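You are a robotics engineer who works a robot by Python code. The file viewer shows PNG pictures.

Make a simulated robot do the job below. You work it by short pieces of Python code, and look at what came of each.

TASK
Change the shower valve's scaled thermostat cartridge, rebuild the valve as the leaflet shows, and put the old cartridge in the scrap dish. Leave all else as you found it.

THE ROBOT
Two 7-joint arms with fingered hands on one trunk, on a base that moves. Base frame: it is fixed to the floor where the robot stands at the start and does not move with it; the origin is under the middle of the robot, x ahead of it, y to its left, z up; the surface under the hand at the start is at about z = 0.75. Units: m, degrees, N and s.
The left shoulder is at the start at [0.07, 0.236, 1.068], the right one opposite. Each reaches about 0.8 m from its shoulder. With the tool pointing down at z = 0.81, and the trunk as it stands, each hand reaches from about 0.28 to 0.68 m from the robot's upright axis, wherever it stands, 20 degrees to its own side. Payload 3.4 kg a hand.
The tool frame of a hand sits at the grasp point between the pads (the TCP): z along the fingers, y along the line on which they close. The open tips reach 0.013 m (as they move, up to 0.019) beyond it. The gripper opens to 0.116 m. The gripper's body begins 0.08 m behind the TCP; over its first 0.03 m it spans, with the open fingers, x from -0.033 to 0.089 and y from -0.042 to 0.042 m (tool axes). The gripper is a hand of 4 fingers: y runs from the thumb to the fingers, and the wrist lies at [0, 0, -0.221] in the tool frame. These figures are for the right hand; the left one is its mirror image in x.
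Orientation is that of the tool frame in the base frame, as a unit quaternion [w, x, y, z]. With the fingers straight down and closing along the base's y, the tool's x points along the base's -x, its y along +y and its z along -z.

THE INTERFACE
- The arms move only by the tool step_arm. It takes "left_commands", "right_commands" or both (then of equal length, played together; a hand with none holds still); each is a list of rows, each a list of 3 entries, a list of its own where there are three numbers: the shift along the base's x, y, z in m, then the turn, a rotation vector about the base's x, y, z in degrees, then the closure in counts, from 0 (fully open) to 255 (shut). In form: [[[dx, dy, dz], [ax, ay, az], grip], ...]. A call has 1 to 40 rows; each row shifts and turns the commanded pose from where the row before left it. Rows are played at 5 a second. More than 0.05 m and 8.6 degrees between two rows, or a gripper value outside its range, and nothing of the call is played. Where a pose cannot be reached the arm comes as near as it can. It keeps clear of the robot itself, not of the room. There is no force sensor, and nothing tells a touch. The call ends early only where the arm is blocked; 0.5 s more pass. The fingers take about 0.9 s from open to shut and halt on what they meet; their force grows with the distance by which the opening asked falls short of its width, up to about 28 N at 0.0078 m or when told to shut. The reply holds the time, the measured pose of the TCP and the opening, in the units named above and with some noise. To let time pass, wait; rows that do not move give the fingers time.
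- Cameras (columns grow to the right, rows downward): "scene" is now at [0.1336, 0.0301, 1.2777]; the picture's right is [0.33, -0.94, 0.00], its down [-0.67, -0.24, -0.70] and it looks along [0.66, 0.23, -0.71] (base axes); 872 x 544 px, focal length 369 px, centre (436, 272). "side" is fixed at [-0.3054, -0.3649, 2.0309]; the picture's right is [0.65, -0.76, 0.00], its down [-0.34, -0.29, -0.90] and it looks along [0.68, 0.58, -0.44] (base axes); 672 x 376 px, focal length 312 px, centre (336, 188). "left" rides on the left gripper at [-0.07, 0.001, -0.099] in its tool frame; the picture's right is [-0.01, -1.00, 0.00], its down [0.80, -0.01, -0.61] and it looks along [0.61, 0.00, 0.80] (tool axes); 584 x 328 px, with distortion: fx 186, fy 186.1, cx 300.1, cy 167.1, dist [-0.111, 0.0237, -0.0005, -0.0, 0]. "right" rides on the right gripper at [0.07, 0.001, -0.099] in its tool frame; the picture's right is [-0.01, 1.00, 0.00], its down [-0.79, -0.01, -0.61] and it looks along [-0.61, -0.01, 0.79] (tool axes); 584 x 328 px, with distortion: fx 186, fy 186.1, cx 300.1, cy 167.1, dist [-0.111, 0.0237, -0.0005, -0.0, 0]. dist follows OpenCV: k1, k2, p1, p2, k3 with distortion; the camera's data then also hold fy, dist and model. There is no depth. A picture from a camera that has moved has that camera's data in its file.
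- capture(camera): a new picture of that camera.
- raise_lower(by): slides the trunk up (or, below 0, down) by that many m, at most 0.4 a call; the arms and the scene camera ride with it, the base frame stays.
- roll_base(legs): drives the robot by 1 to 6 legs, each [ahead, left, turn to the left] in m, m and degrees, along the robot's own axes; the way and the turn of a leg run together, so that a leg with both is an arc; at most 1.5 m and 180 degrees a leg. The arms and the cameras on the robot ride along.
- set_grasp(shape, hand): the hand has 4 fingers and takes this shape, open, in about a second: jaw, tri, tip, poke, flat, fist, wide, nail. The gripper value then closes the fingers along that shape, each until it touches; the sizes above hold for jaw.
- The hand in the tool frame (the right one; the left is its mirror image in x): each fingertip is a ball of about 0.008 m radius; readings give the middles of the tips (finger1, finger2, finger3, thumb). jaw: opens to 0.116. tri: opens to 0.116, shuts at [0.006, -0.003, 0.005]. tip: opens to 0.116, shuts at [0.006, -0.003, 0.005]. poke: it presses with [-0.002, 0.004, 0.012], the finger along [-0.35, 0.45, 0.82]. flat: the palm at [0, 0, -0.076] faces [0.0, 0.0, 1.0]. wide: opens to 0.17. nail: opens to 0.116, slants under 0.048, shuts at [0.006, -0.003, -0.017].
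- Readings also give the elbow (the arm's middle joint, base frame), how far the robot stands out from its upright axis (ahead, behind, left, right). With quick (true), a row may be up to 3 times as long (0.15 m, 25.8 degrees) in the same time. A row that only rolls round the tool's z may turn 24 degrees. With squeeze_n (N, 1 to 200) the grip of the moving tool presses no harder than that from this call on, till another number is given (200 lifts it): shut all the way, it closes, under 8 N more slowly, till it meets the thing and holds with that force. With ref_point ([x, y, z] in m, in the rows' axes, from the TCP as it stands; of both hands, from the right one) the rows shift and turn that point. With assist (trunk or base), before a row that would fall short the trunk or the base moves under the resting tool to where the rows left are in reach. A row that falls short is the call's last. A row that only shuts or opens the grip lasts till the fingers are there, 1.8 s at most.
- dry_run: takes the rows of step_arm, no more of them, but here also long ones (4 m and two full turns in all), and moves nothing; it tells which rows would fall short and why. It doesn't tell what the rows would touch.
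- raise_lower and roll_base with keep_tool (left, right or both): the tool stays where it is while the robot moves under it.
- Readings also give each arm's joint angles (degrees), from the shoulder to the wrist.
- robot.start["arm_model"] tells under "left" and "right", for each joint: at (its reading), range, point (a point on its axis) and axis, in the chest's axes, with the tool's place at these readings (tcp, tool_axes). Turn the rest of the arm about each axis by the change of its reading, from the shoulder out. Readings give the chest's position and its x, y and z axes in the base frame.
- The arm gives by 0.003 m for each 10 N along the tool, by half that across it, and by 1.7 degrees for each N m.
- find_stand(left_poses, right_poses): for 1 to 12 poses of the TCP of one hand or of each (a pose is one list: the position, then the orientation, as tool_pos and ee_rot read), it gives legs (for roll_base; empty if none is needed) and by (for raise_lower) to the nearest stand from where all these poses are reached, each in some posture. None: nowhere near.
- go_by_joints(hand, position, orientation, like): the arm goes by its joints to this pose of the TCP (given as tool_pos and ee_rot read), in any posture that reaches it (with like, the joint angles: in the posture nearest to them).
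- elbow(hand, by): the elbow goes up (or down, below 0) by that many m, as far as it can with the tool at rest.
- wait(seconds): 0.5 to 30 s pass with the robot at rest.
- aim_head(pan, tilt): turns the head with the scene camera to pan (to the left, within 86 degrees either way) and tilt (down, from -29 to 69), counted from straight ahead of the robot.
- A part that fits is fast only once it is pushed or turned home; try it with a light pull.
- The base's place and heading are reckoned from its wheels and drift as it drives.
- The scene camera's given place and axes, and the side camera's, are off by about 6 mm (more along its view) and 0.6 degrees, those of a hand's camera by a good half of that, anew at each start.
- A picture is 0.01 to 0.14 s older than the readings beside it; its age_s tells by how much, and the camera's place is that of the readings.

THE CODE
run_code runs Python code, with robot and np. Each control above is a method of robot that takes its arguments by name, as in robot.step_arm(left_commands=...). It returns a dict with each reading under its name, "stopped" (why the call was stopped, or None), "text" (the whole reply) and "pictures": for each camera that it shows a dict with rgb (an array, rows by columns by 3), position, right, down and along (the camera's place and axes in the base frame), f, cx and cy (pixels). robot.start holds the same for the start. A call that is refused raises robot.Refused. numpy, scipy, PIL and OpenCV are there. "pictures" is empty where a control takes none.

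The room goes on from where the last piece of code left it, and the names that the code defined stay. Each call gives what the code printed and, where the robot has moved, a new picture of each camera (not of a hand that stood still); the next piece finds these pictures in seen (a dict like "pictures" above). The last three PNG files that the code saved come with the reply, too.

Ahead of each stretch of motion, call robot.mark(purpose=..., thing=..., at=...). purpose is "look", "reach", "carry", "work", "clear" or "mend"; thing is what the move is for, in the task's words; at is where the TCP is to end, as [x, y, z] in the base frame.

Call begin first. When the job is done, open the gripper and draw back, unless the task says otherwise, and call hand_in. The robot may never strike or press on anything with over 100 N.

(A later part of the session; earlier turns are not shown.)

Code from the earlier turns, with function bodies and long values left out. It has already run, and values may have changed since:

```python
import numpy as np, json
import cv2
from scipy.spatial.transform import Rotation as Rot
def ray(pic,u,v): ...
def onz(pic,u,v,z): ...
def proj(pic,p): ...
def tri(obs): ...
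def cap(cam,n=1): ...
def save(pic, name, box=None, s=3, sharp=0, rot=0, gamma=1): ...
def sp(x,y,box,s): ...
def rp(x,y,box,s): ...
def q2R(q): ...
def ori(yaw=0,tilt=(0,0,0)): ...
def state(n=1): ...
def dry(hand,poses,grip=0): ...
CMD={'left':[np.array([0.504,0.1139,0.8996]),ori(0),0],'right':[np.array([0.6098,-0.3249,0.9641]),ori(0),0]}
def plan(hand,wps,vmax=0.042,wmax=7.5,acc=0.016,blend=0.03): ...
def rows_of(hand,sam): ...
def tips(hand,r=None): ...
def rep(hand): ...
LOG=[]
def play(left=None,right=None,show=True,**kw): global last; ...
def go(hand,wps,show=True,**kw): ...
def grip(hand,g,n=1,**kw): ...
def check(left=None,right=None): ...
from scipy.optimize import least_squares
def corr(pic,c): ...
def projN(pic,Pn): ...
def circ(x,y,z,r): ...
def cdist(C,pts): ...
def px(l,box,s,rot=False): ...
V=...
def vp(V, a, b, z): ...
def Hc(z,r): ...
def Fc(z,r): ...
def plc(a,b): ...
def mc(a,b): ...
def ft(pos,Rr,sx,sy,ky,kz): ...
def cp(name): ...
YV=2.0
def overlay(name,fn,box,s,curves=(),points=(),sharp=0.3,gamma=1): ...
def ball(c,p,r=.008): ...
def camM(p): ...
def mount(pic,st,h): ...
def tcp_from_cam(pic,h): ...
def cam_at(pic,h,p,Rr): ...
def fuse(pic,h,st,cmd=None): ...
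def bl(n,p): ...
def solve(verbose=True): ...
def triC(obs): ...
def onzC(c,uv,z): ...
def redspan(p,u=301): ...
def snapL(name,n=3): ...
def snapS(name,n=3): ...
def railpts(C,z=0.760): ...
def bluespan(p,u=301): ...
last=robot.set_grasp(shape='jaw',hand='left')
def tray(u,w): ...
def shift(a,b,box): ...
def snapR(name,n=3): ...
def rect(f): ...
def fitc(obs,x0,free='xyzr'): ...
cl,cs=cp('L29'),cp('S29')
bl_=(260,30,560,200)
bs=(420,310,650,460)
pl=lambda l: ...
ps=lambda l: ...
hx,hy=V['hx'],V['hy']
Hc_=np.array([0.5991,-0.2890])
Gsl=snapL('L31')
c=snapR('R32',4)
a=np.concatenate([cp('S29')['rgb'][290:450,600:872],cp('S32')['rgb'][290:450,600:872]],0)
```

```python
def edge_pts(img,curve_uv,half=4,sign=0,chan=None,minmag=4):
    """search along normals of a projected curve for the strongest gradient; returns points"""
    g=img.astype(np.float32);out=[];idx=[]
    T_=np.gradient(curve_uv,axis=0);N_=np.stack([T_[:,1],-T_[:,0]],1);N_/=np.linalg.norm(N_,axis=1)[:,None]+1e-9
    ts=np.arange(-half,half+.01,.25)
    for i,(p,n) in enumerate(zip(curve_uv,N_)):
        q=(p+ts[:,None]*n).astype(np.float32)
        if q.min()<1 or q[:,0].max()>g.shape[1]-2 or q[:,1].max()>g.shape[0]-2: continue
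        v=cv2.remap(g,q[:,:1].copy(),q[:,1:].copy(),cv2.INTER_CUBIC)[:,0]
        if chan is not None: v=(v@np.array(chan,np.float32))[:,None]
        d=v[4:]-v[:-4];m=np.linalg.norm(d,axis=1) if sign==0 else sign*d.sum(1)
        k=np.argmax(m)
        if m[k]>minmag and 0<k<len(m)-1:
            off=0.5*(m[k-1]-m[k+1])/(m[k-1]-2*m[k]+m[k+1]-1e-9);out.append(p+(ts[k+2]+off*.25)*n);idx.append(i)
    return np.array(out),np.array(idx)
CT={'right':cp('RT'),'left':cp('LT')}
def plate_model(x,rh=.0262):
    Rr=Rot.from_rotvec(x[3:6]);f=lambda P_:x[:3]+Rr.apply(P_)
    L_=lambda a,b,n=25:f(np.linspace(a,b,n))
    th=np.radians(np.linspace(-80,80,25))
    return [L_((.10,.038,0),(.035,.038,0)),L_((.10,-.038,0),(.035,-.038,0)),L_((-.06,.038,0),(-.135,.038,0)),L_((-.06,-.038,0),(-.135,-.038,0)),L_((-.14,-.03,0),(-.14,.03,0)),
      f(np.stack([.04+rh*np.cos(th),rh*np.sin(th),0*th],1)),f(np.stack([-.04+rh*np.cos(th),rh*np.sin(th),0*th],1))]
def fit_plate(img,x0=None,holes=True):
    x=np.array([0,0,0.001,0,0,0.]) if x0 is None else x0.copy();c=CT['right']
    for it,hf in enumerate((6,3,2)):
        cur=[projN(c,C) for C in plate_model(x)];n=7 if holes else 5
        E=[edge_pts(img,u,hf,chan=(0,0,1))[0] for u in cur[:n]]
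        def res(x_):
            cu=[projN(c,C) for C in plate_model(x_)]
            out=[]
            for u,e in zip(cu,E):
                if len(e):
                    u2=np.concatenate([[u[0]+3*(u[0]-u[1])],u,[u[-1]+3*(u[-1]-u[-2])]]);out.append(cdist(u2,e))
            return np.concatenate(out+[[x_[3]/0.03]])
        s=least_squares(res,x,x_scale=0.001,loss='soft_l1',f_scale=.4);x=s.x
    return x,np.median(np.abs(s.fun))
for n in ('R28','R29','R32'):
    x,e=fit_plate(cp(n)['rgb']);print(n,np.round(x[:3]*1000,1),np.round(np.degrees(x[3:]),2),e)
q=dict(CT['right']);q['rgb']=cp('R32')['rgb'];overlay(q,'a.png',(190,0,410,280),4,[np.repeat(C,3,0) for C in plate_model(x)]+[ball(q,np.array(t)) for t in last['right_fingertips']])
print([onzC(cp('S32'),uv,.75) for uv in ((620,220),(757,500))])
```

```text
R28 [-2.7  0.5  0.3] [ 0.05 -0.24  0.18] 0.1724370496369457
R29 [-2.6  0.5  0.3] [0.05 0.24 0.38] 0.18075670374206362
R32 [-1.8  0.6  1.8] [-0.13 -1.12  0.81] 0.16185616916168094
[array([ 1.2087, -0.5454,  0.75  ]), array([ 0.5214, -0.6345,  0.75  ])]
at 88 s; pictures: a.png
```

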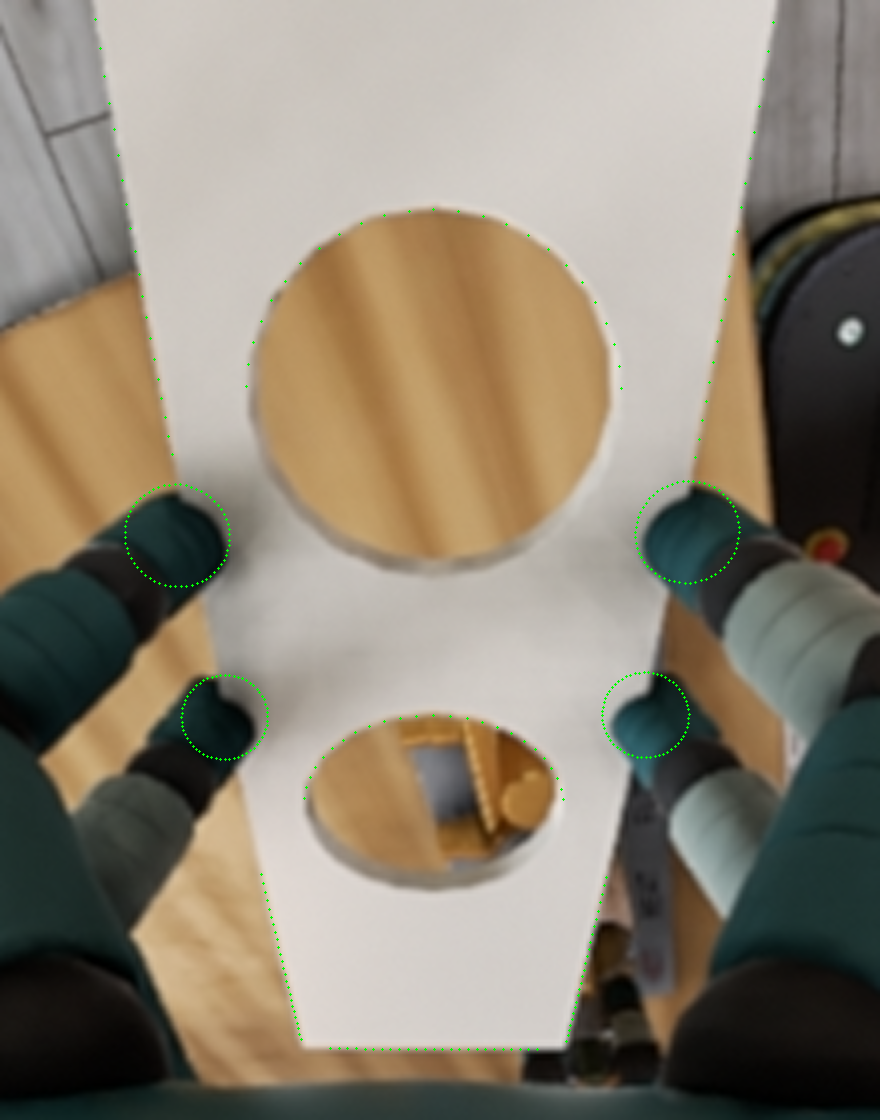

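```python
sl_=plan('left',[dict(p=(*Hc_,0.865),v=0.009,b=0.002),dict(p=(*Hc_,0.897),v=0.016)])
sr_=[(CMD['right'][0],CMD['right'][1],110)]*len(sl_)
play(left=sl_,right=sr_)
c=snapR('R33',3);x,e=fit_plate(c['rgb']);print(np.round(x[:3]*1000,1),np.round(np.degrees(x[3:]),2),e)
save(snapS('S33',4),'b.png',(420,280,650,440),6,sharp=.6)
save(snapL('L33'),'a.png',(190,50,420,230),5)
```

```text
left t 89.9 pos [ 0.598  -0.2899  0.8973] err mm [-1.1 -0.9  0.3] rot err [0.   0.   0.06] w 0.0281 g 255 stopped None
   tips [[-0.0186, 0.0206, 0.0041], [0.0186, 0.02, 0.0034], [0.0192, -0.0208, 0.004], [-0.0188, -0.0203, 0.0036]] j [84.3, 10.0, -74.0, 77.1, 80.8, -103.2, 157.2] chest z 1.0738
right t 89.9 pos [ 0.6199 -0.5614  0.8899] err mm [-0.1 -1.4  1.9] rot err [ 0.07 -0.09  0.02] w 0.0676 g 110 stopped None
   tips [[0.0186, 0.0419, 0.0047], [-0.0191, 0.0404, 0.005], [-0.0194, -0.0411, 0.0052], [0.0197, -0.0411, 0.0052]] j [84.1, 52.1, -75.3, 90.8, 86.3, -100.0, -132.2] chest z 1.0738
[2.5 1.8 0.5] [ 8.09  0.55 -0.66] 0.50133487286251
at 90 s; pictures: scene, right, left, side, b.png, a.png
```

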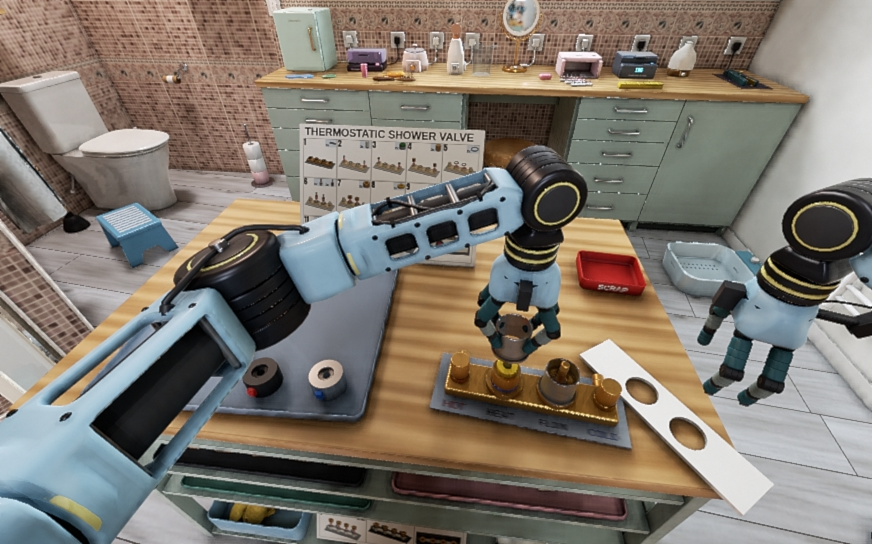

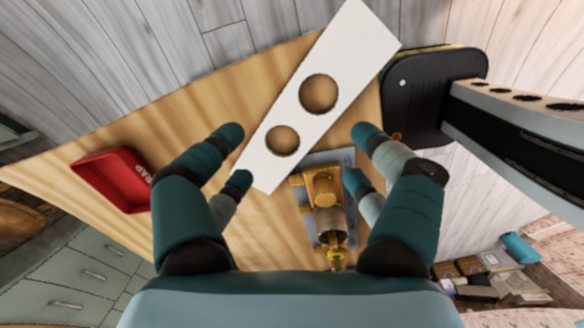

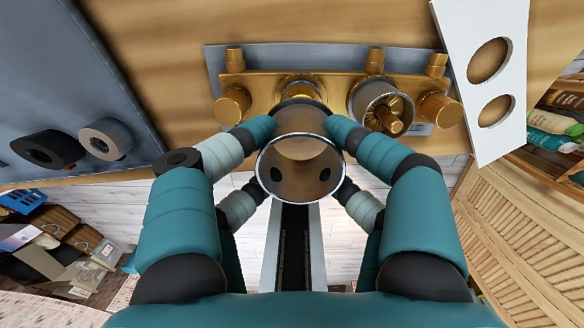

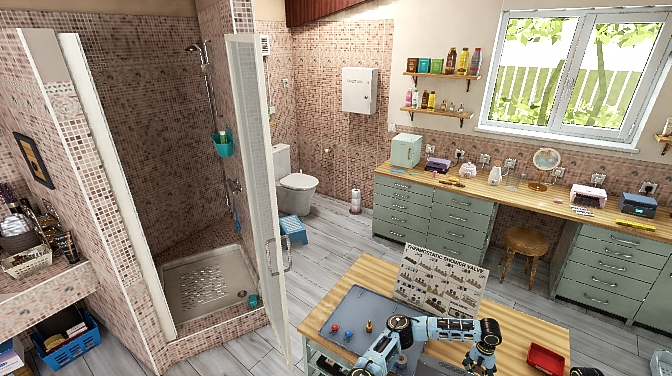

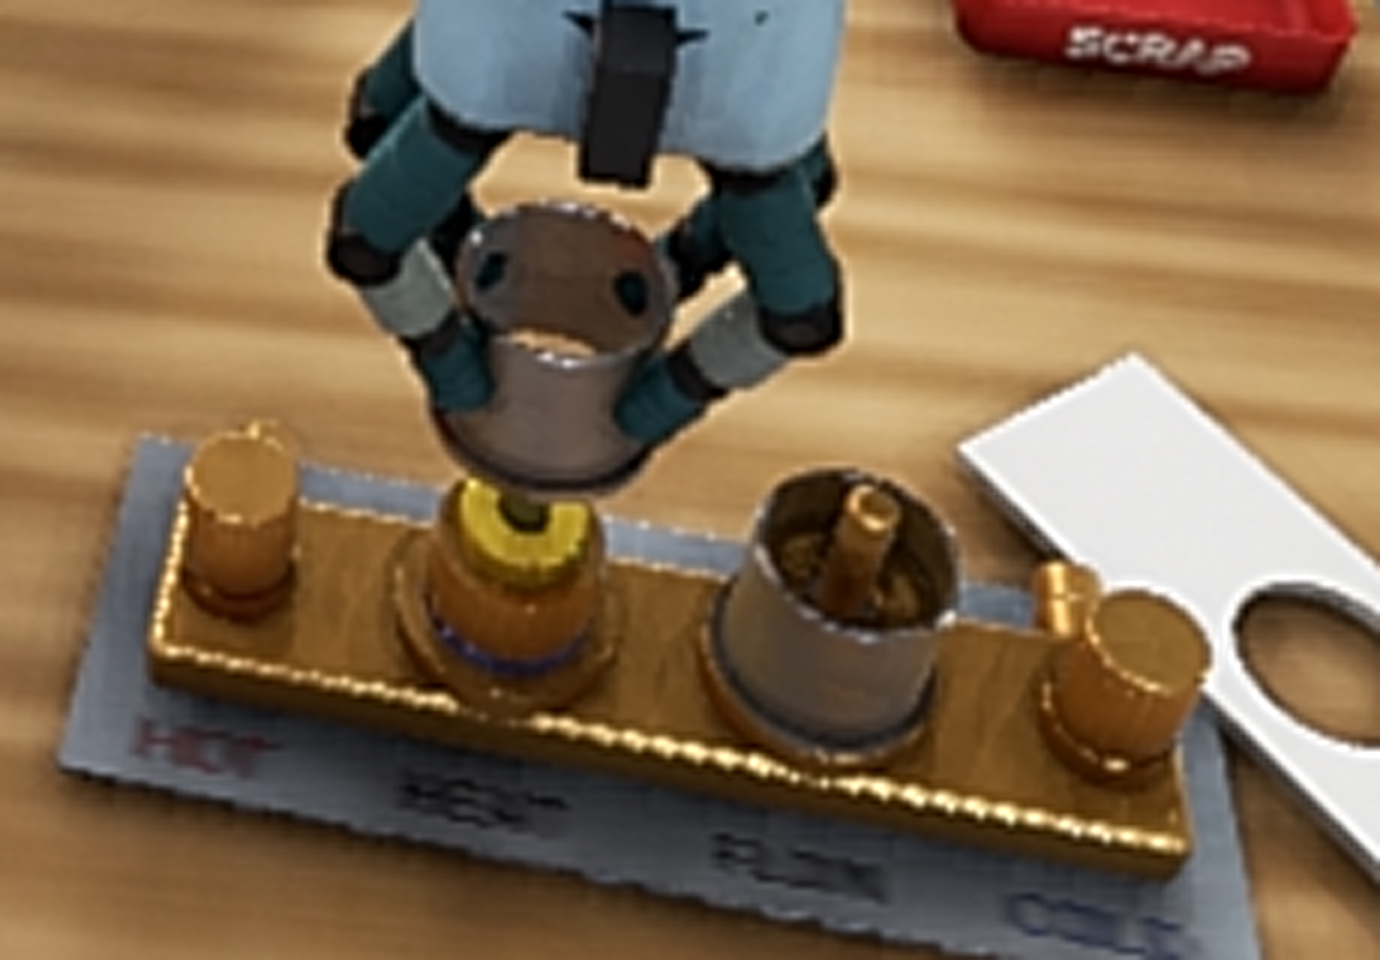

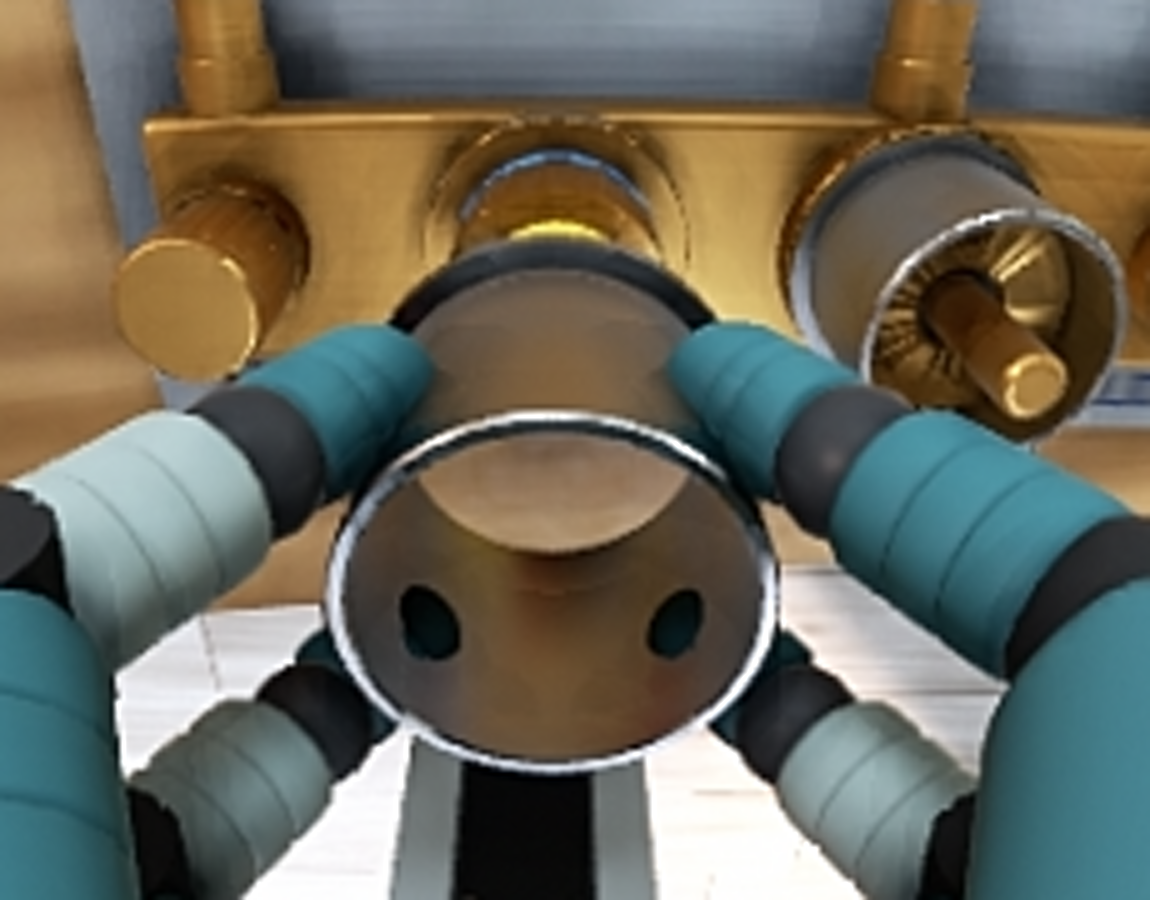

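```python
cs=snapS('S34',5);cr=snapR('R34',5);cl=snapL('L34',3)
print(np.abs(cs['rgb']-cp('S33')['rgb'])[330:520,570:780].mean())
save(cs,'a.png',(560,320,800,530),6,sharp=.5);save(cr,'b.png',(200,0,420,220),6,sharp=.6);save(cl,'c.png',(400,0,560,180),6,sharp=.3)
```

```text
0.4157911445279867
at 90 s; pictures: a.png, b.png, c.png
```

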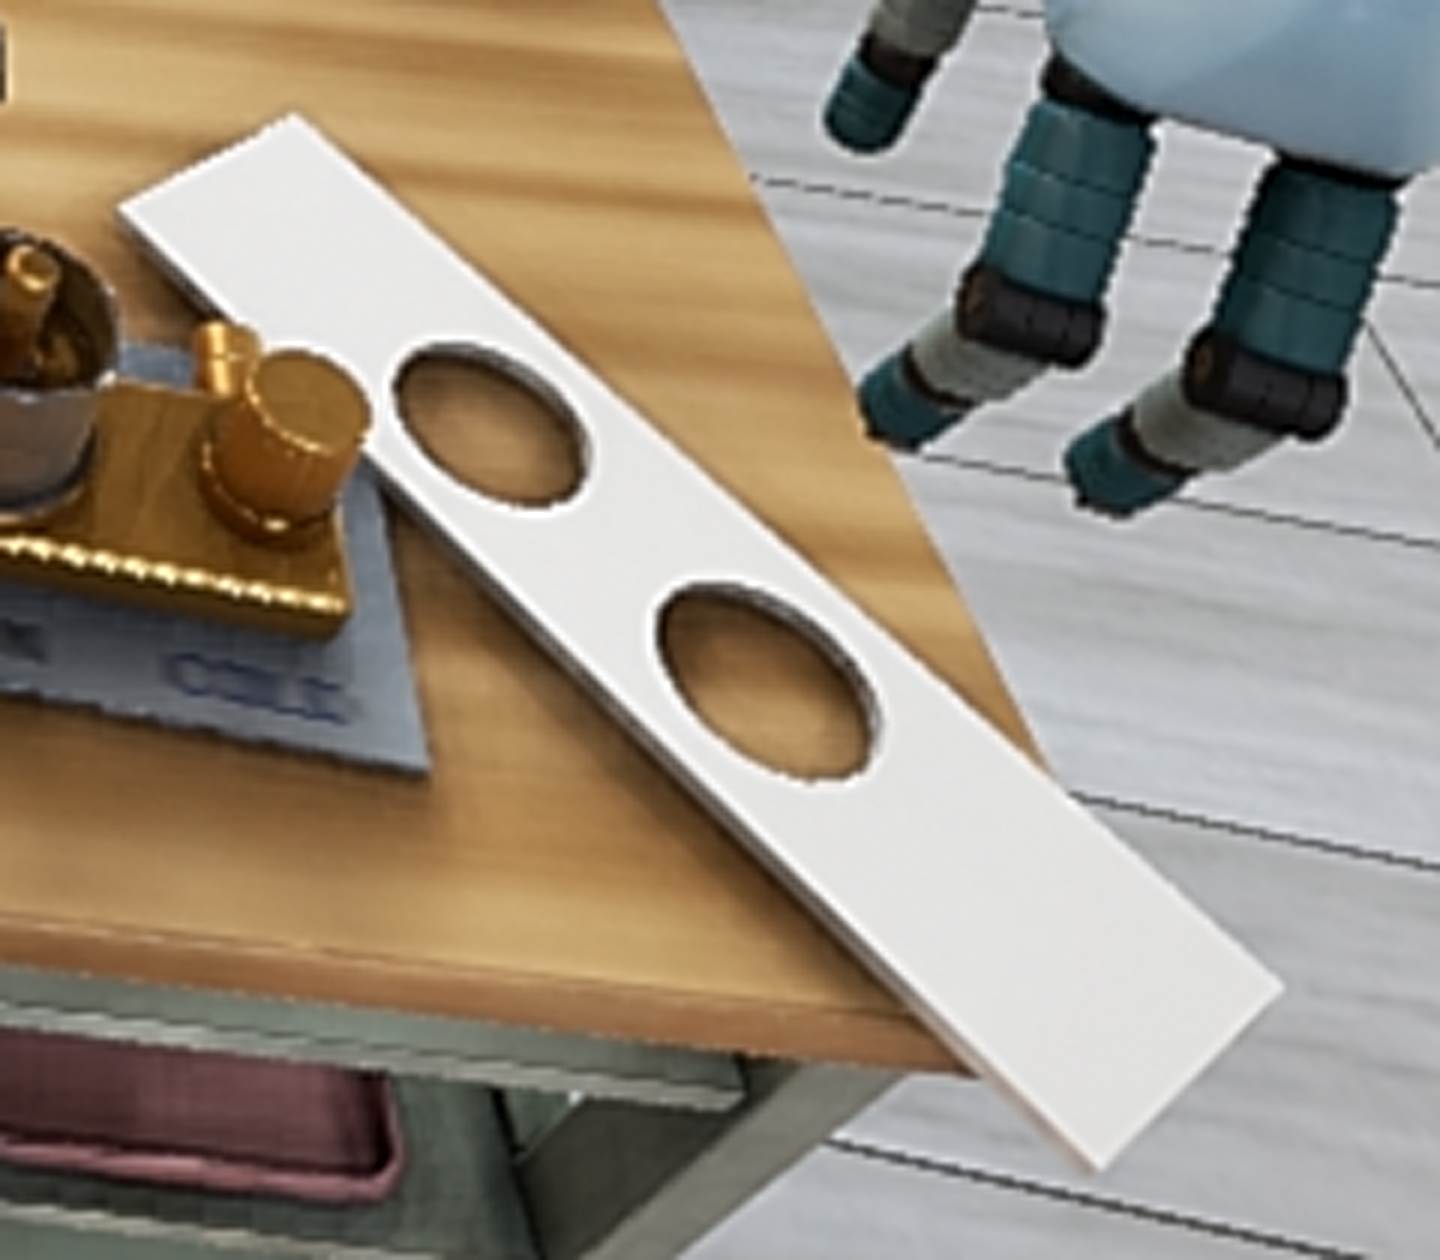

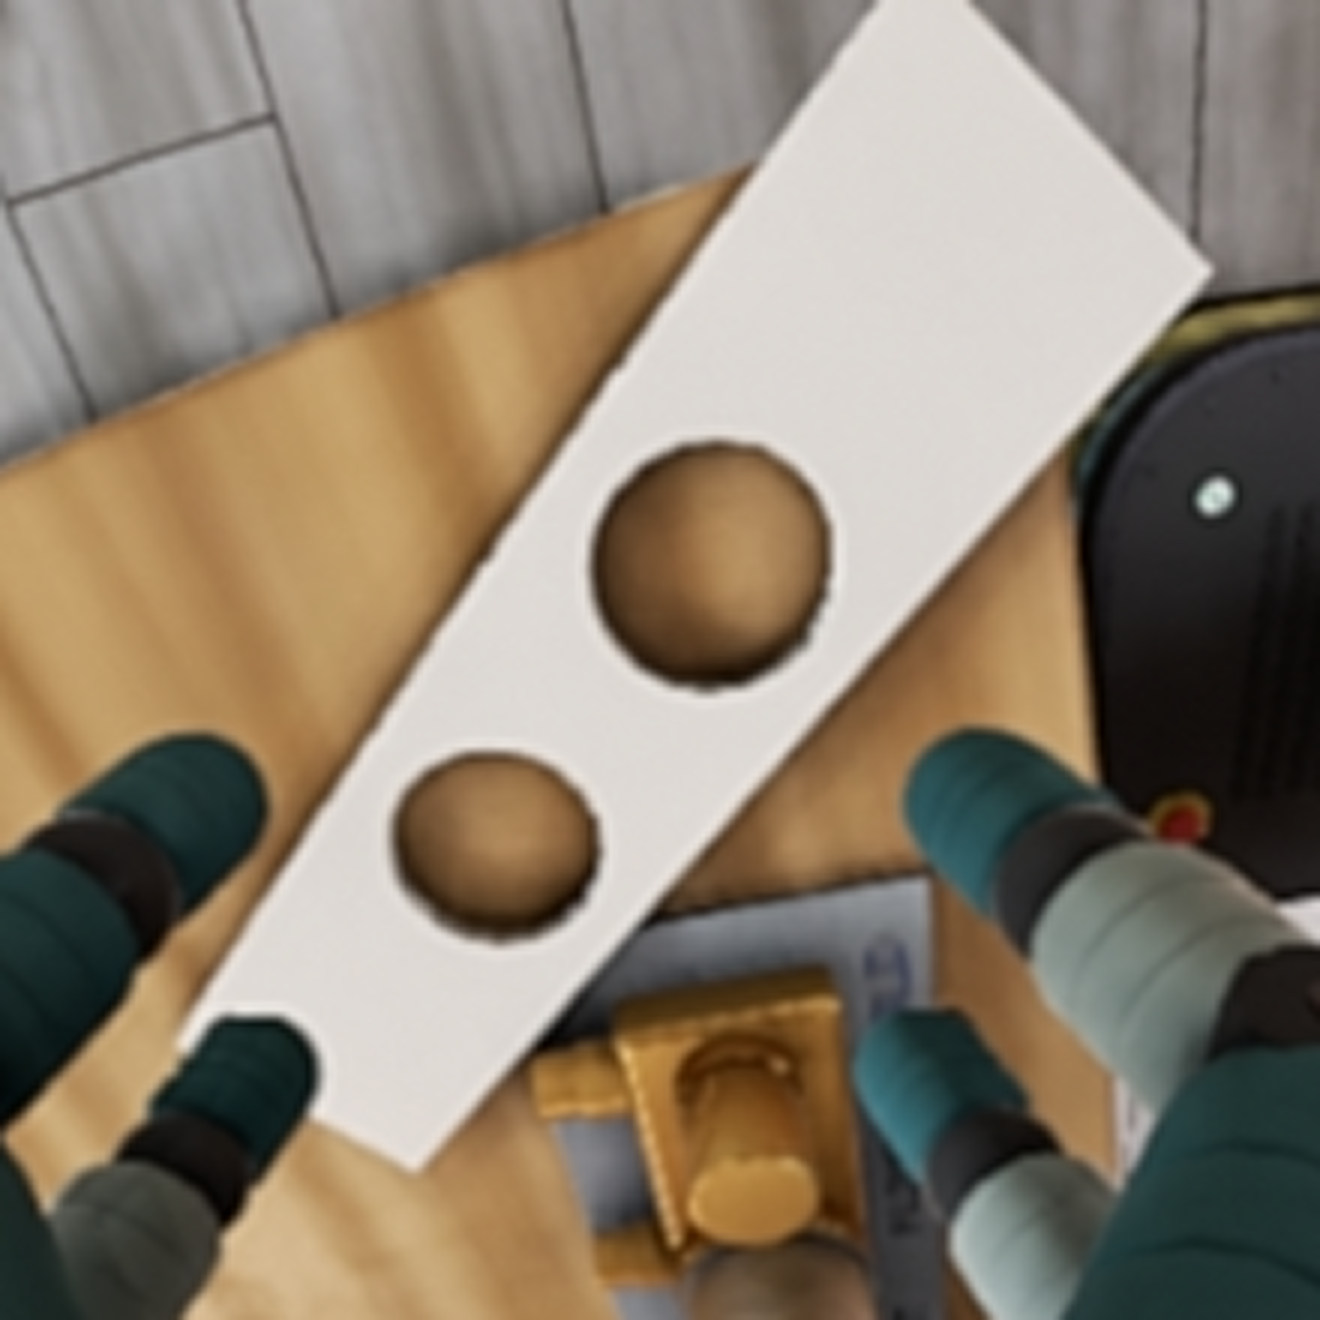

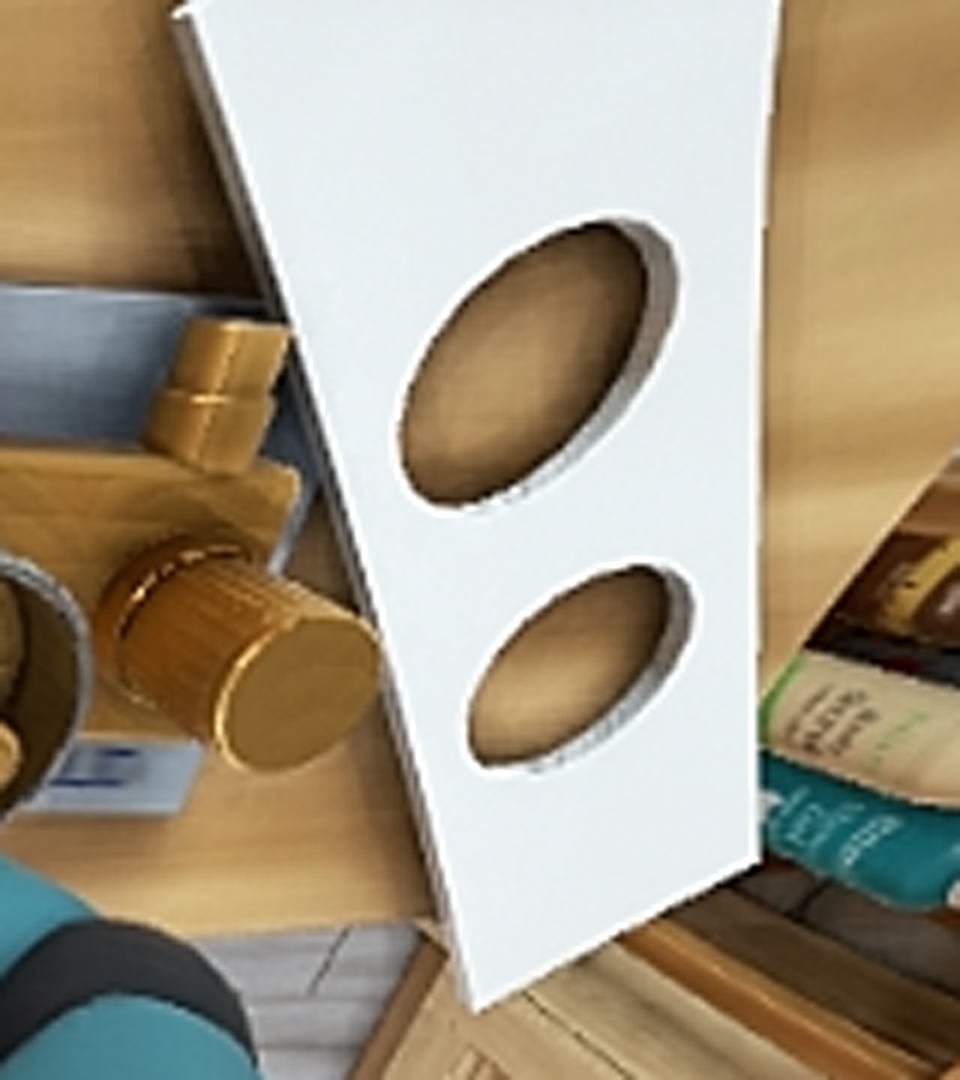

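```python
b1=(560,320,800,530);b2=(200,0,420,220);b3=(400,0,560,180)
C_={}
C_['farL']=triC([(cs,sp(118,207,b1,6)),(cr,sp(413,1173,b2,6)),(cl,sp(188,8,b3,6))])
C_['nearL']=triC([(cs,sp(1101,1172,b1,6)),(cr,sp(1214,269,b2,6)),(cl,sp(477,1012,b3,6))])
C_['nearR']=triC([(cs,sp(1284,987,b1,6)),(cl,sp(760,862,b3,6))])
C_['farR']=triC([(cs,sp(294,112,b1,6)),(cr,sp(174,1043,b2,6))])
for k,v in C_.items(): print(k,v[0],np.round(v[1],4))
loc=np.array([[.14,.038,0],[-.14,.038,0],[-.14,-.038,0],[.14,-.038,0]])
obsP=[(cs,0,sp(118,207,b1,6)),(cr,0,sp(413,1173,b2,6)),(cl,0,sp(188,8,b3,6)),(cs,1,sp(1101,1172,b1,6)),(cr,1,sp(1214,269,b2,6)),(cl,1,sp(477,1012,b3,6)),(cs,2,sp(1284,987,b1,6)),(cl,2,sp(760,862,b3,6)),(cs,3,sp(294,112,b1,6)),(cr,3,sp(174,1043,b2,6))]
def resP(x): return np.concatenate([projN(c,x[:3]+Rot.from_euler('ZYX',x[3:]).apply(loc[i]))[0]-uv for c,i,uv in obsP])
sP=least_squares(resP,[.62,-.55,.76,.7,0,0]);print(sP.x[:3],np.degrees(sP.x[3:]),np.abs(sP.fun).max())
print(sP.x[:3]+Rot.from_euler('ZYX',sP.x[3:]).apply(loc))
print('table',[onzC(cs,sp(*uv,b1,6),.75) for uv in ((0,915),(850,1005),(1050,775),(660,0))],[onzC(cr,sp(*uv,b2,6),.75) for uv in ((750,165),(0,468),(1065,450),(1100,780))])
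```

```text
farL [ 0.6992 -0.4134  0.7642] [0.0014 0.0011 0.0003]
nearL [ 0.4947 -0.6053  0.7583] [0.0011 0.0009 0.0011]
nearR [ 0.5462 -0.6606  0.7558] [0.0009 0.0009]
farR [ 0.7515 -0.4684  0.7608] [0.0002 0.0002]
[ 0.623  -0.5371  0.76  ] [43.1068 -1.1763  1.9485] 1.125977192563937
[[ 0.6992 -0.4137  0.7642]
 [ 0.4948 -0.605   0.7584]
 [ 0.5467 -0.6605  0.7559]
 [ 0.7511 -0.4692  0.7616]]
table [array([ 0.4929, -0.3824,  0.75  ]), array([ 0.5203, -0.5676,  0.75  ]), array([ 0.5889, -0.6294,  0.75  ]), array([ 0.8415, -0.5945,  0.75  ])] [array([ 0.5772, -0.6332,  0.75  ]), array([ 0.7344, -0.6116,  0.75  ]), array([ 0.5195, -0.5743,  0.75  ]), array([ 0.5077, -0.4972,  0.75  ])]
at 90 s; pictures: none, as the robot has not moved
```

```python
SL=tray(0.145,0.15);RG=tray(0.145,0.055);NT=tray(0.225,0.10)
robot.mark(purpose="carry",thing="HEAT sleeve",at=[*map(float,SL),0.792])
go('left',[dict(p=(0.60,-0.20,0.905),b=0.05),dict(p=(*SL,0.88),b=0.04),dict(p=(*SL,0.803),b=0.002),dict(p=(*SL,0.7905),v=0.005)],acc=0.014)
c=snapL('L35');save(c,'a.png',(190,50,420,230),5);print(c['tcp'])
save(snapS('S35',6),'b.png',(440,320,600,430),9,sharp=.6)
```

```text
left t 94.5 pos [0.6044 0.0783 0.7902] err mm [-0.8 -2.  -0.3] rot err [ 0.11  0.12 -0.05] w 0.0277 g 255 stopped None
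   tips [[-0.0186, 0.0206, 0.0041], [0.0188, 0.0204, 0.0038], [0.0192, -0.0208, 0.004], [-0.0188, -0.0203, 0.0036]] j [69.9, 62.6, -73.5, 88.5, 80.8, -88.3, 116.6] chest z 1.0724
[0.6054 0.0788 0.7912]
at 95 s; pictures: scene, left, side, a.png, b.png
```

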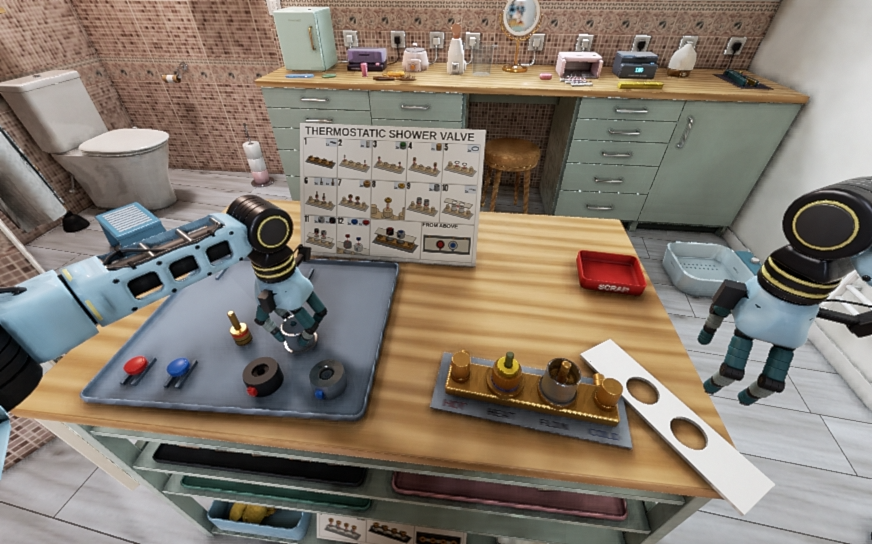

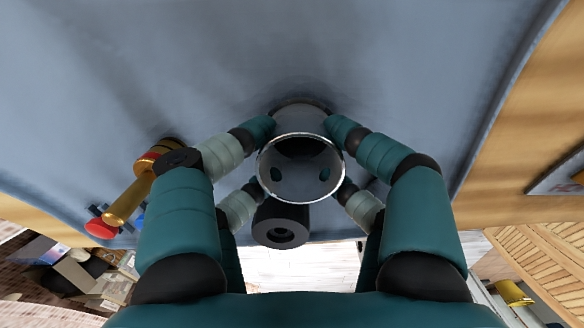

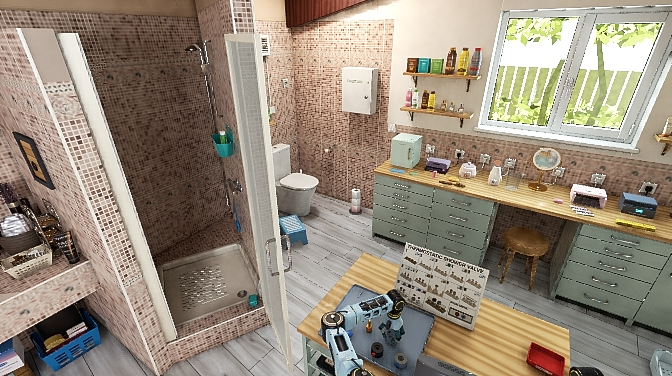

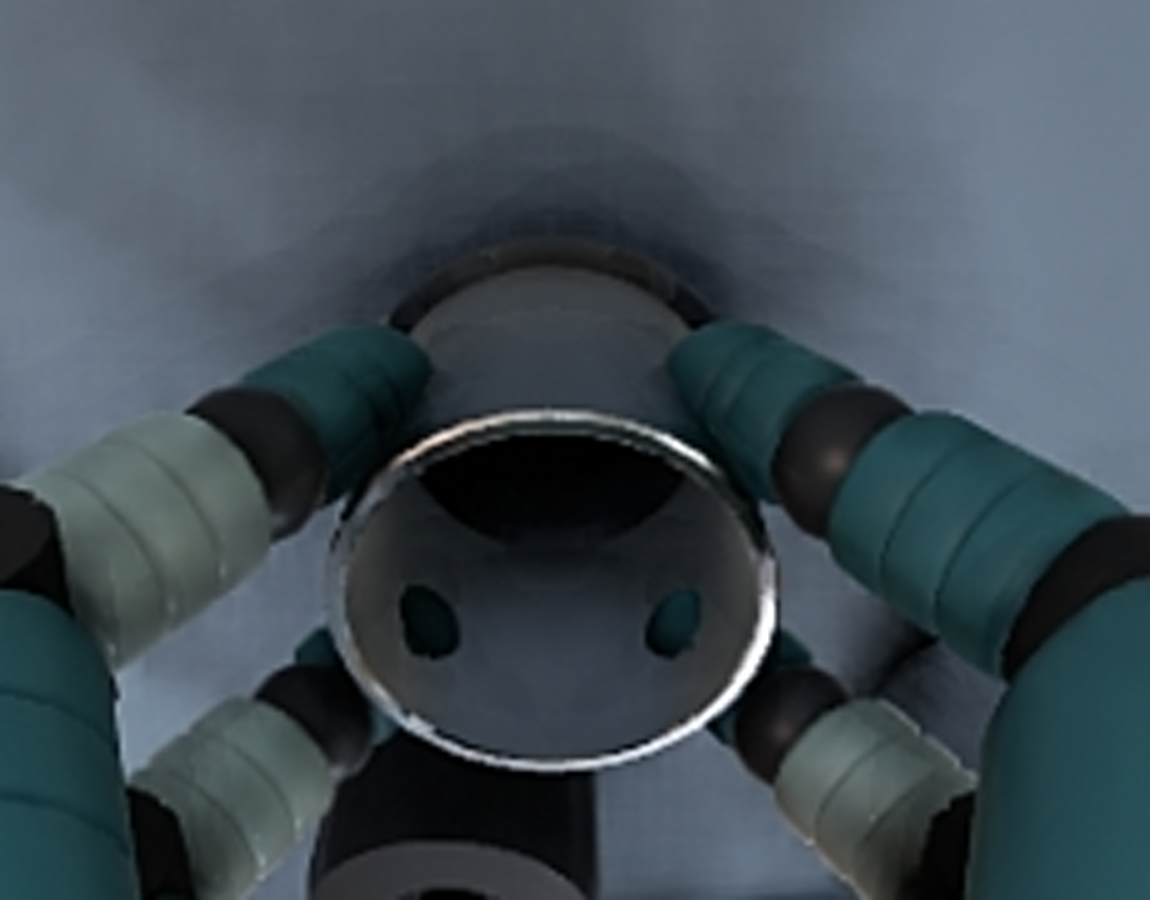

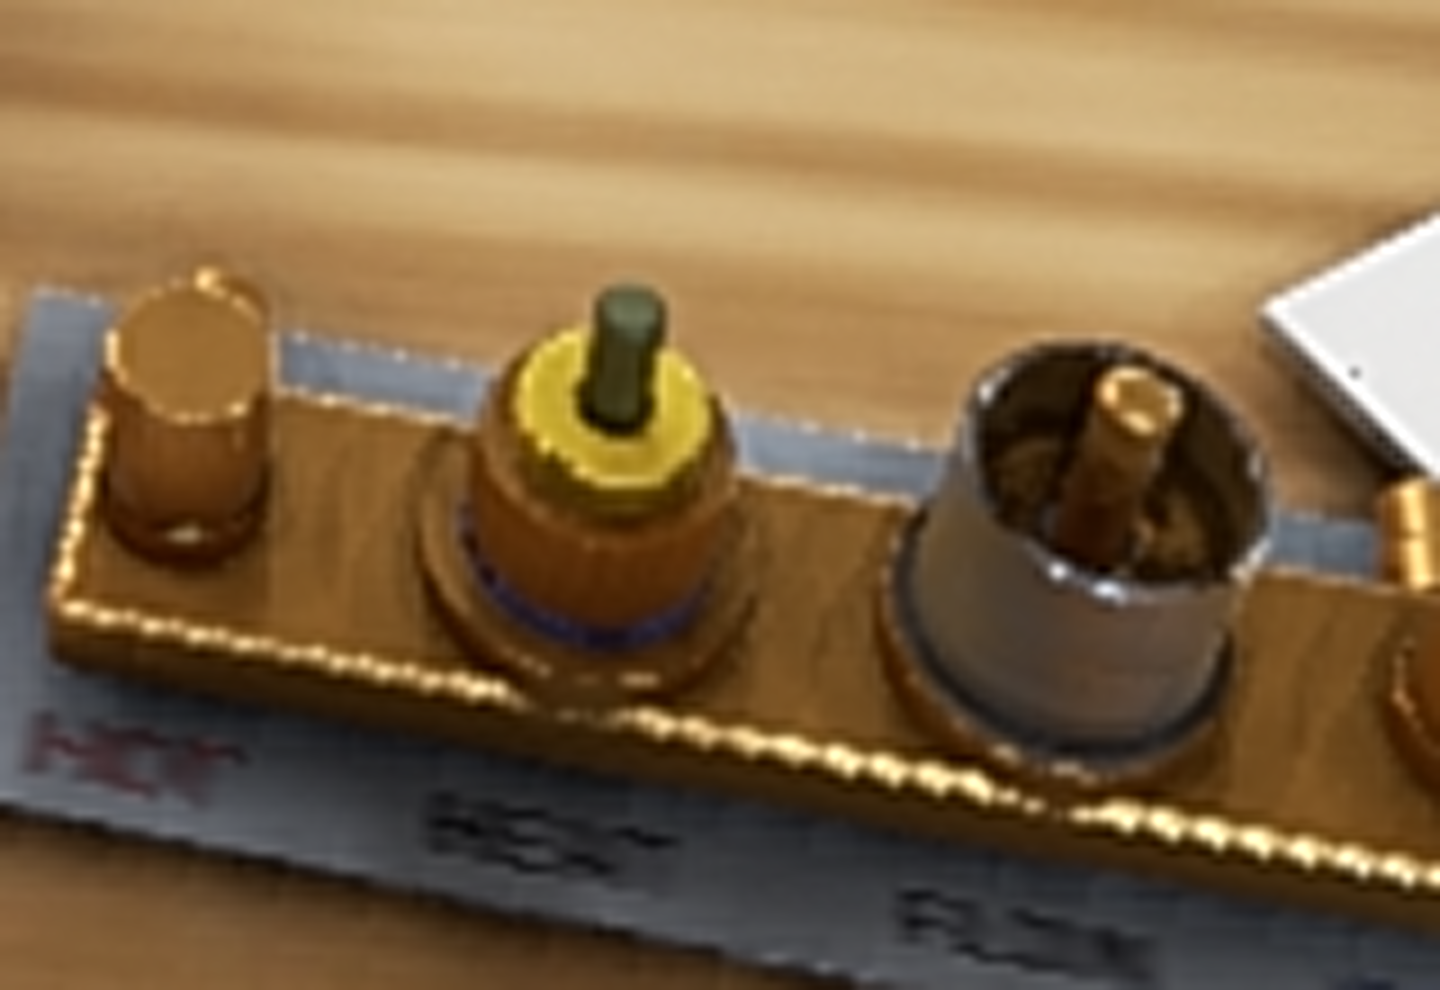

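```python
play(left=[(np.r_[SL,0.789],ori(YV),255)])
robot.mark(purpose="clear",thing="HEAT sleeve",at=[*map(float,SL),0.86])
play(left=[(np.r_[SL,0.790],ori(YV),130)]*2)
c=snapL('L36');save(c,'c.png',(190,50,420,230),4);print(c['tcp'])
robot.mark(purpose="reach",thing="yellow stop ring",at=[0.599,-0.290,0.826])
go('left',[dict(p=(*SL,0.865),b=0.03,v=0.025),dict(p=(0.595,-0.225,0.872),g=160)],acc=0.014)
cl=snapL('L37',4);cs=snapS('S37',5)
save(cl,'a.png',(290,40,450,160),9,sharp=.3);save(cs,'b.png',(440,320,600,430),9,sharp=.6)
```

```text
left t 95.4 pos [0.6049 0.0801 0.7893] err mm [-0.3 -0.2  0.3] rot err [ 0.11  0.12 -0.05] w 0.0277 g 255 stopped None
   tips [[-0.0186, 0.0206, 0.0041], [0.0188, 0.0204, 0.0038], [0.0192, -0.0208, 0.004], [-0.0188, -0.0203, 0.0036]] j [69.7, 62.7, -73.5, 88.4, 80.8, -88.1, 116.4] chest z 1.0724
left t 96.4 pos [0.6049 0.0794 0.7915] err mm [-0.3 -0.9  1.5] rot err [ 0.11  0.   -0.05] w 0.0569 g 130 stopped None
   tips [[-0.0193, 0.0376, 0.0038], [0.0191, 0.0363, 0.005], [0.0188, -0.037, 0.0042], [-0.0187, -0.0371, 0.0038]] j [69.8, 62.7, -73.5, 88.5, 80.8, -88.2, 116.4] chest z 1.0724
[0.6048 0.0792 0.7909]
left t 100.2 pos [ 0.5976 -0.2269  0.8729] err mm [ 2.6 -1.9  0.9] rot err [ 0.11  0.12 -0.05] w 0.0438 g 160 stopped None
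   tips [[-0.0183, 0.0305, 0.0055], [0.0195, 0.0299, 0.0037], [0.0187, -0.0293, 0.0036], [-0.0191, -0.0297, 0.0042]] j [80.6, 22.3, -74.2, 87.4, 80.5, -101.7, 154.7] chest z 1.0749
at 100 s; pictures: scene, left, side, c.png, a.png, b.png
```

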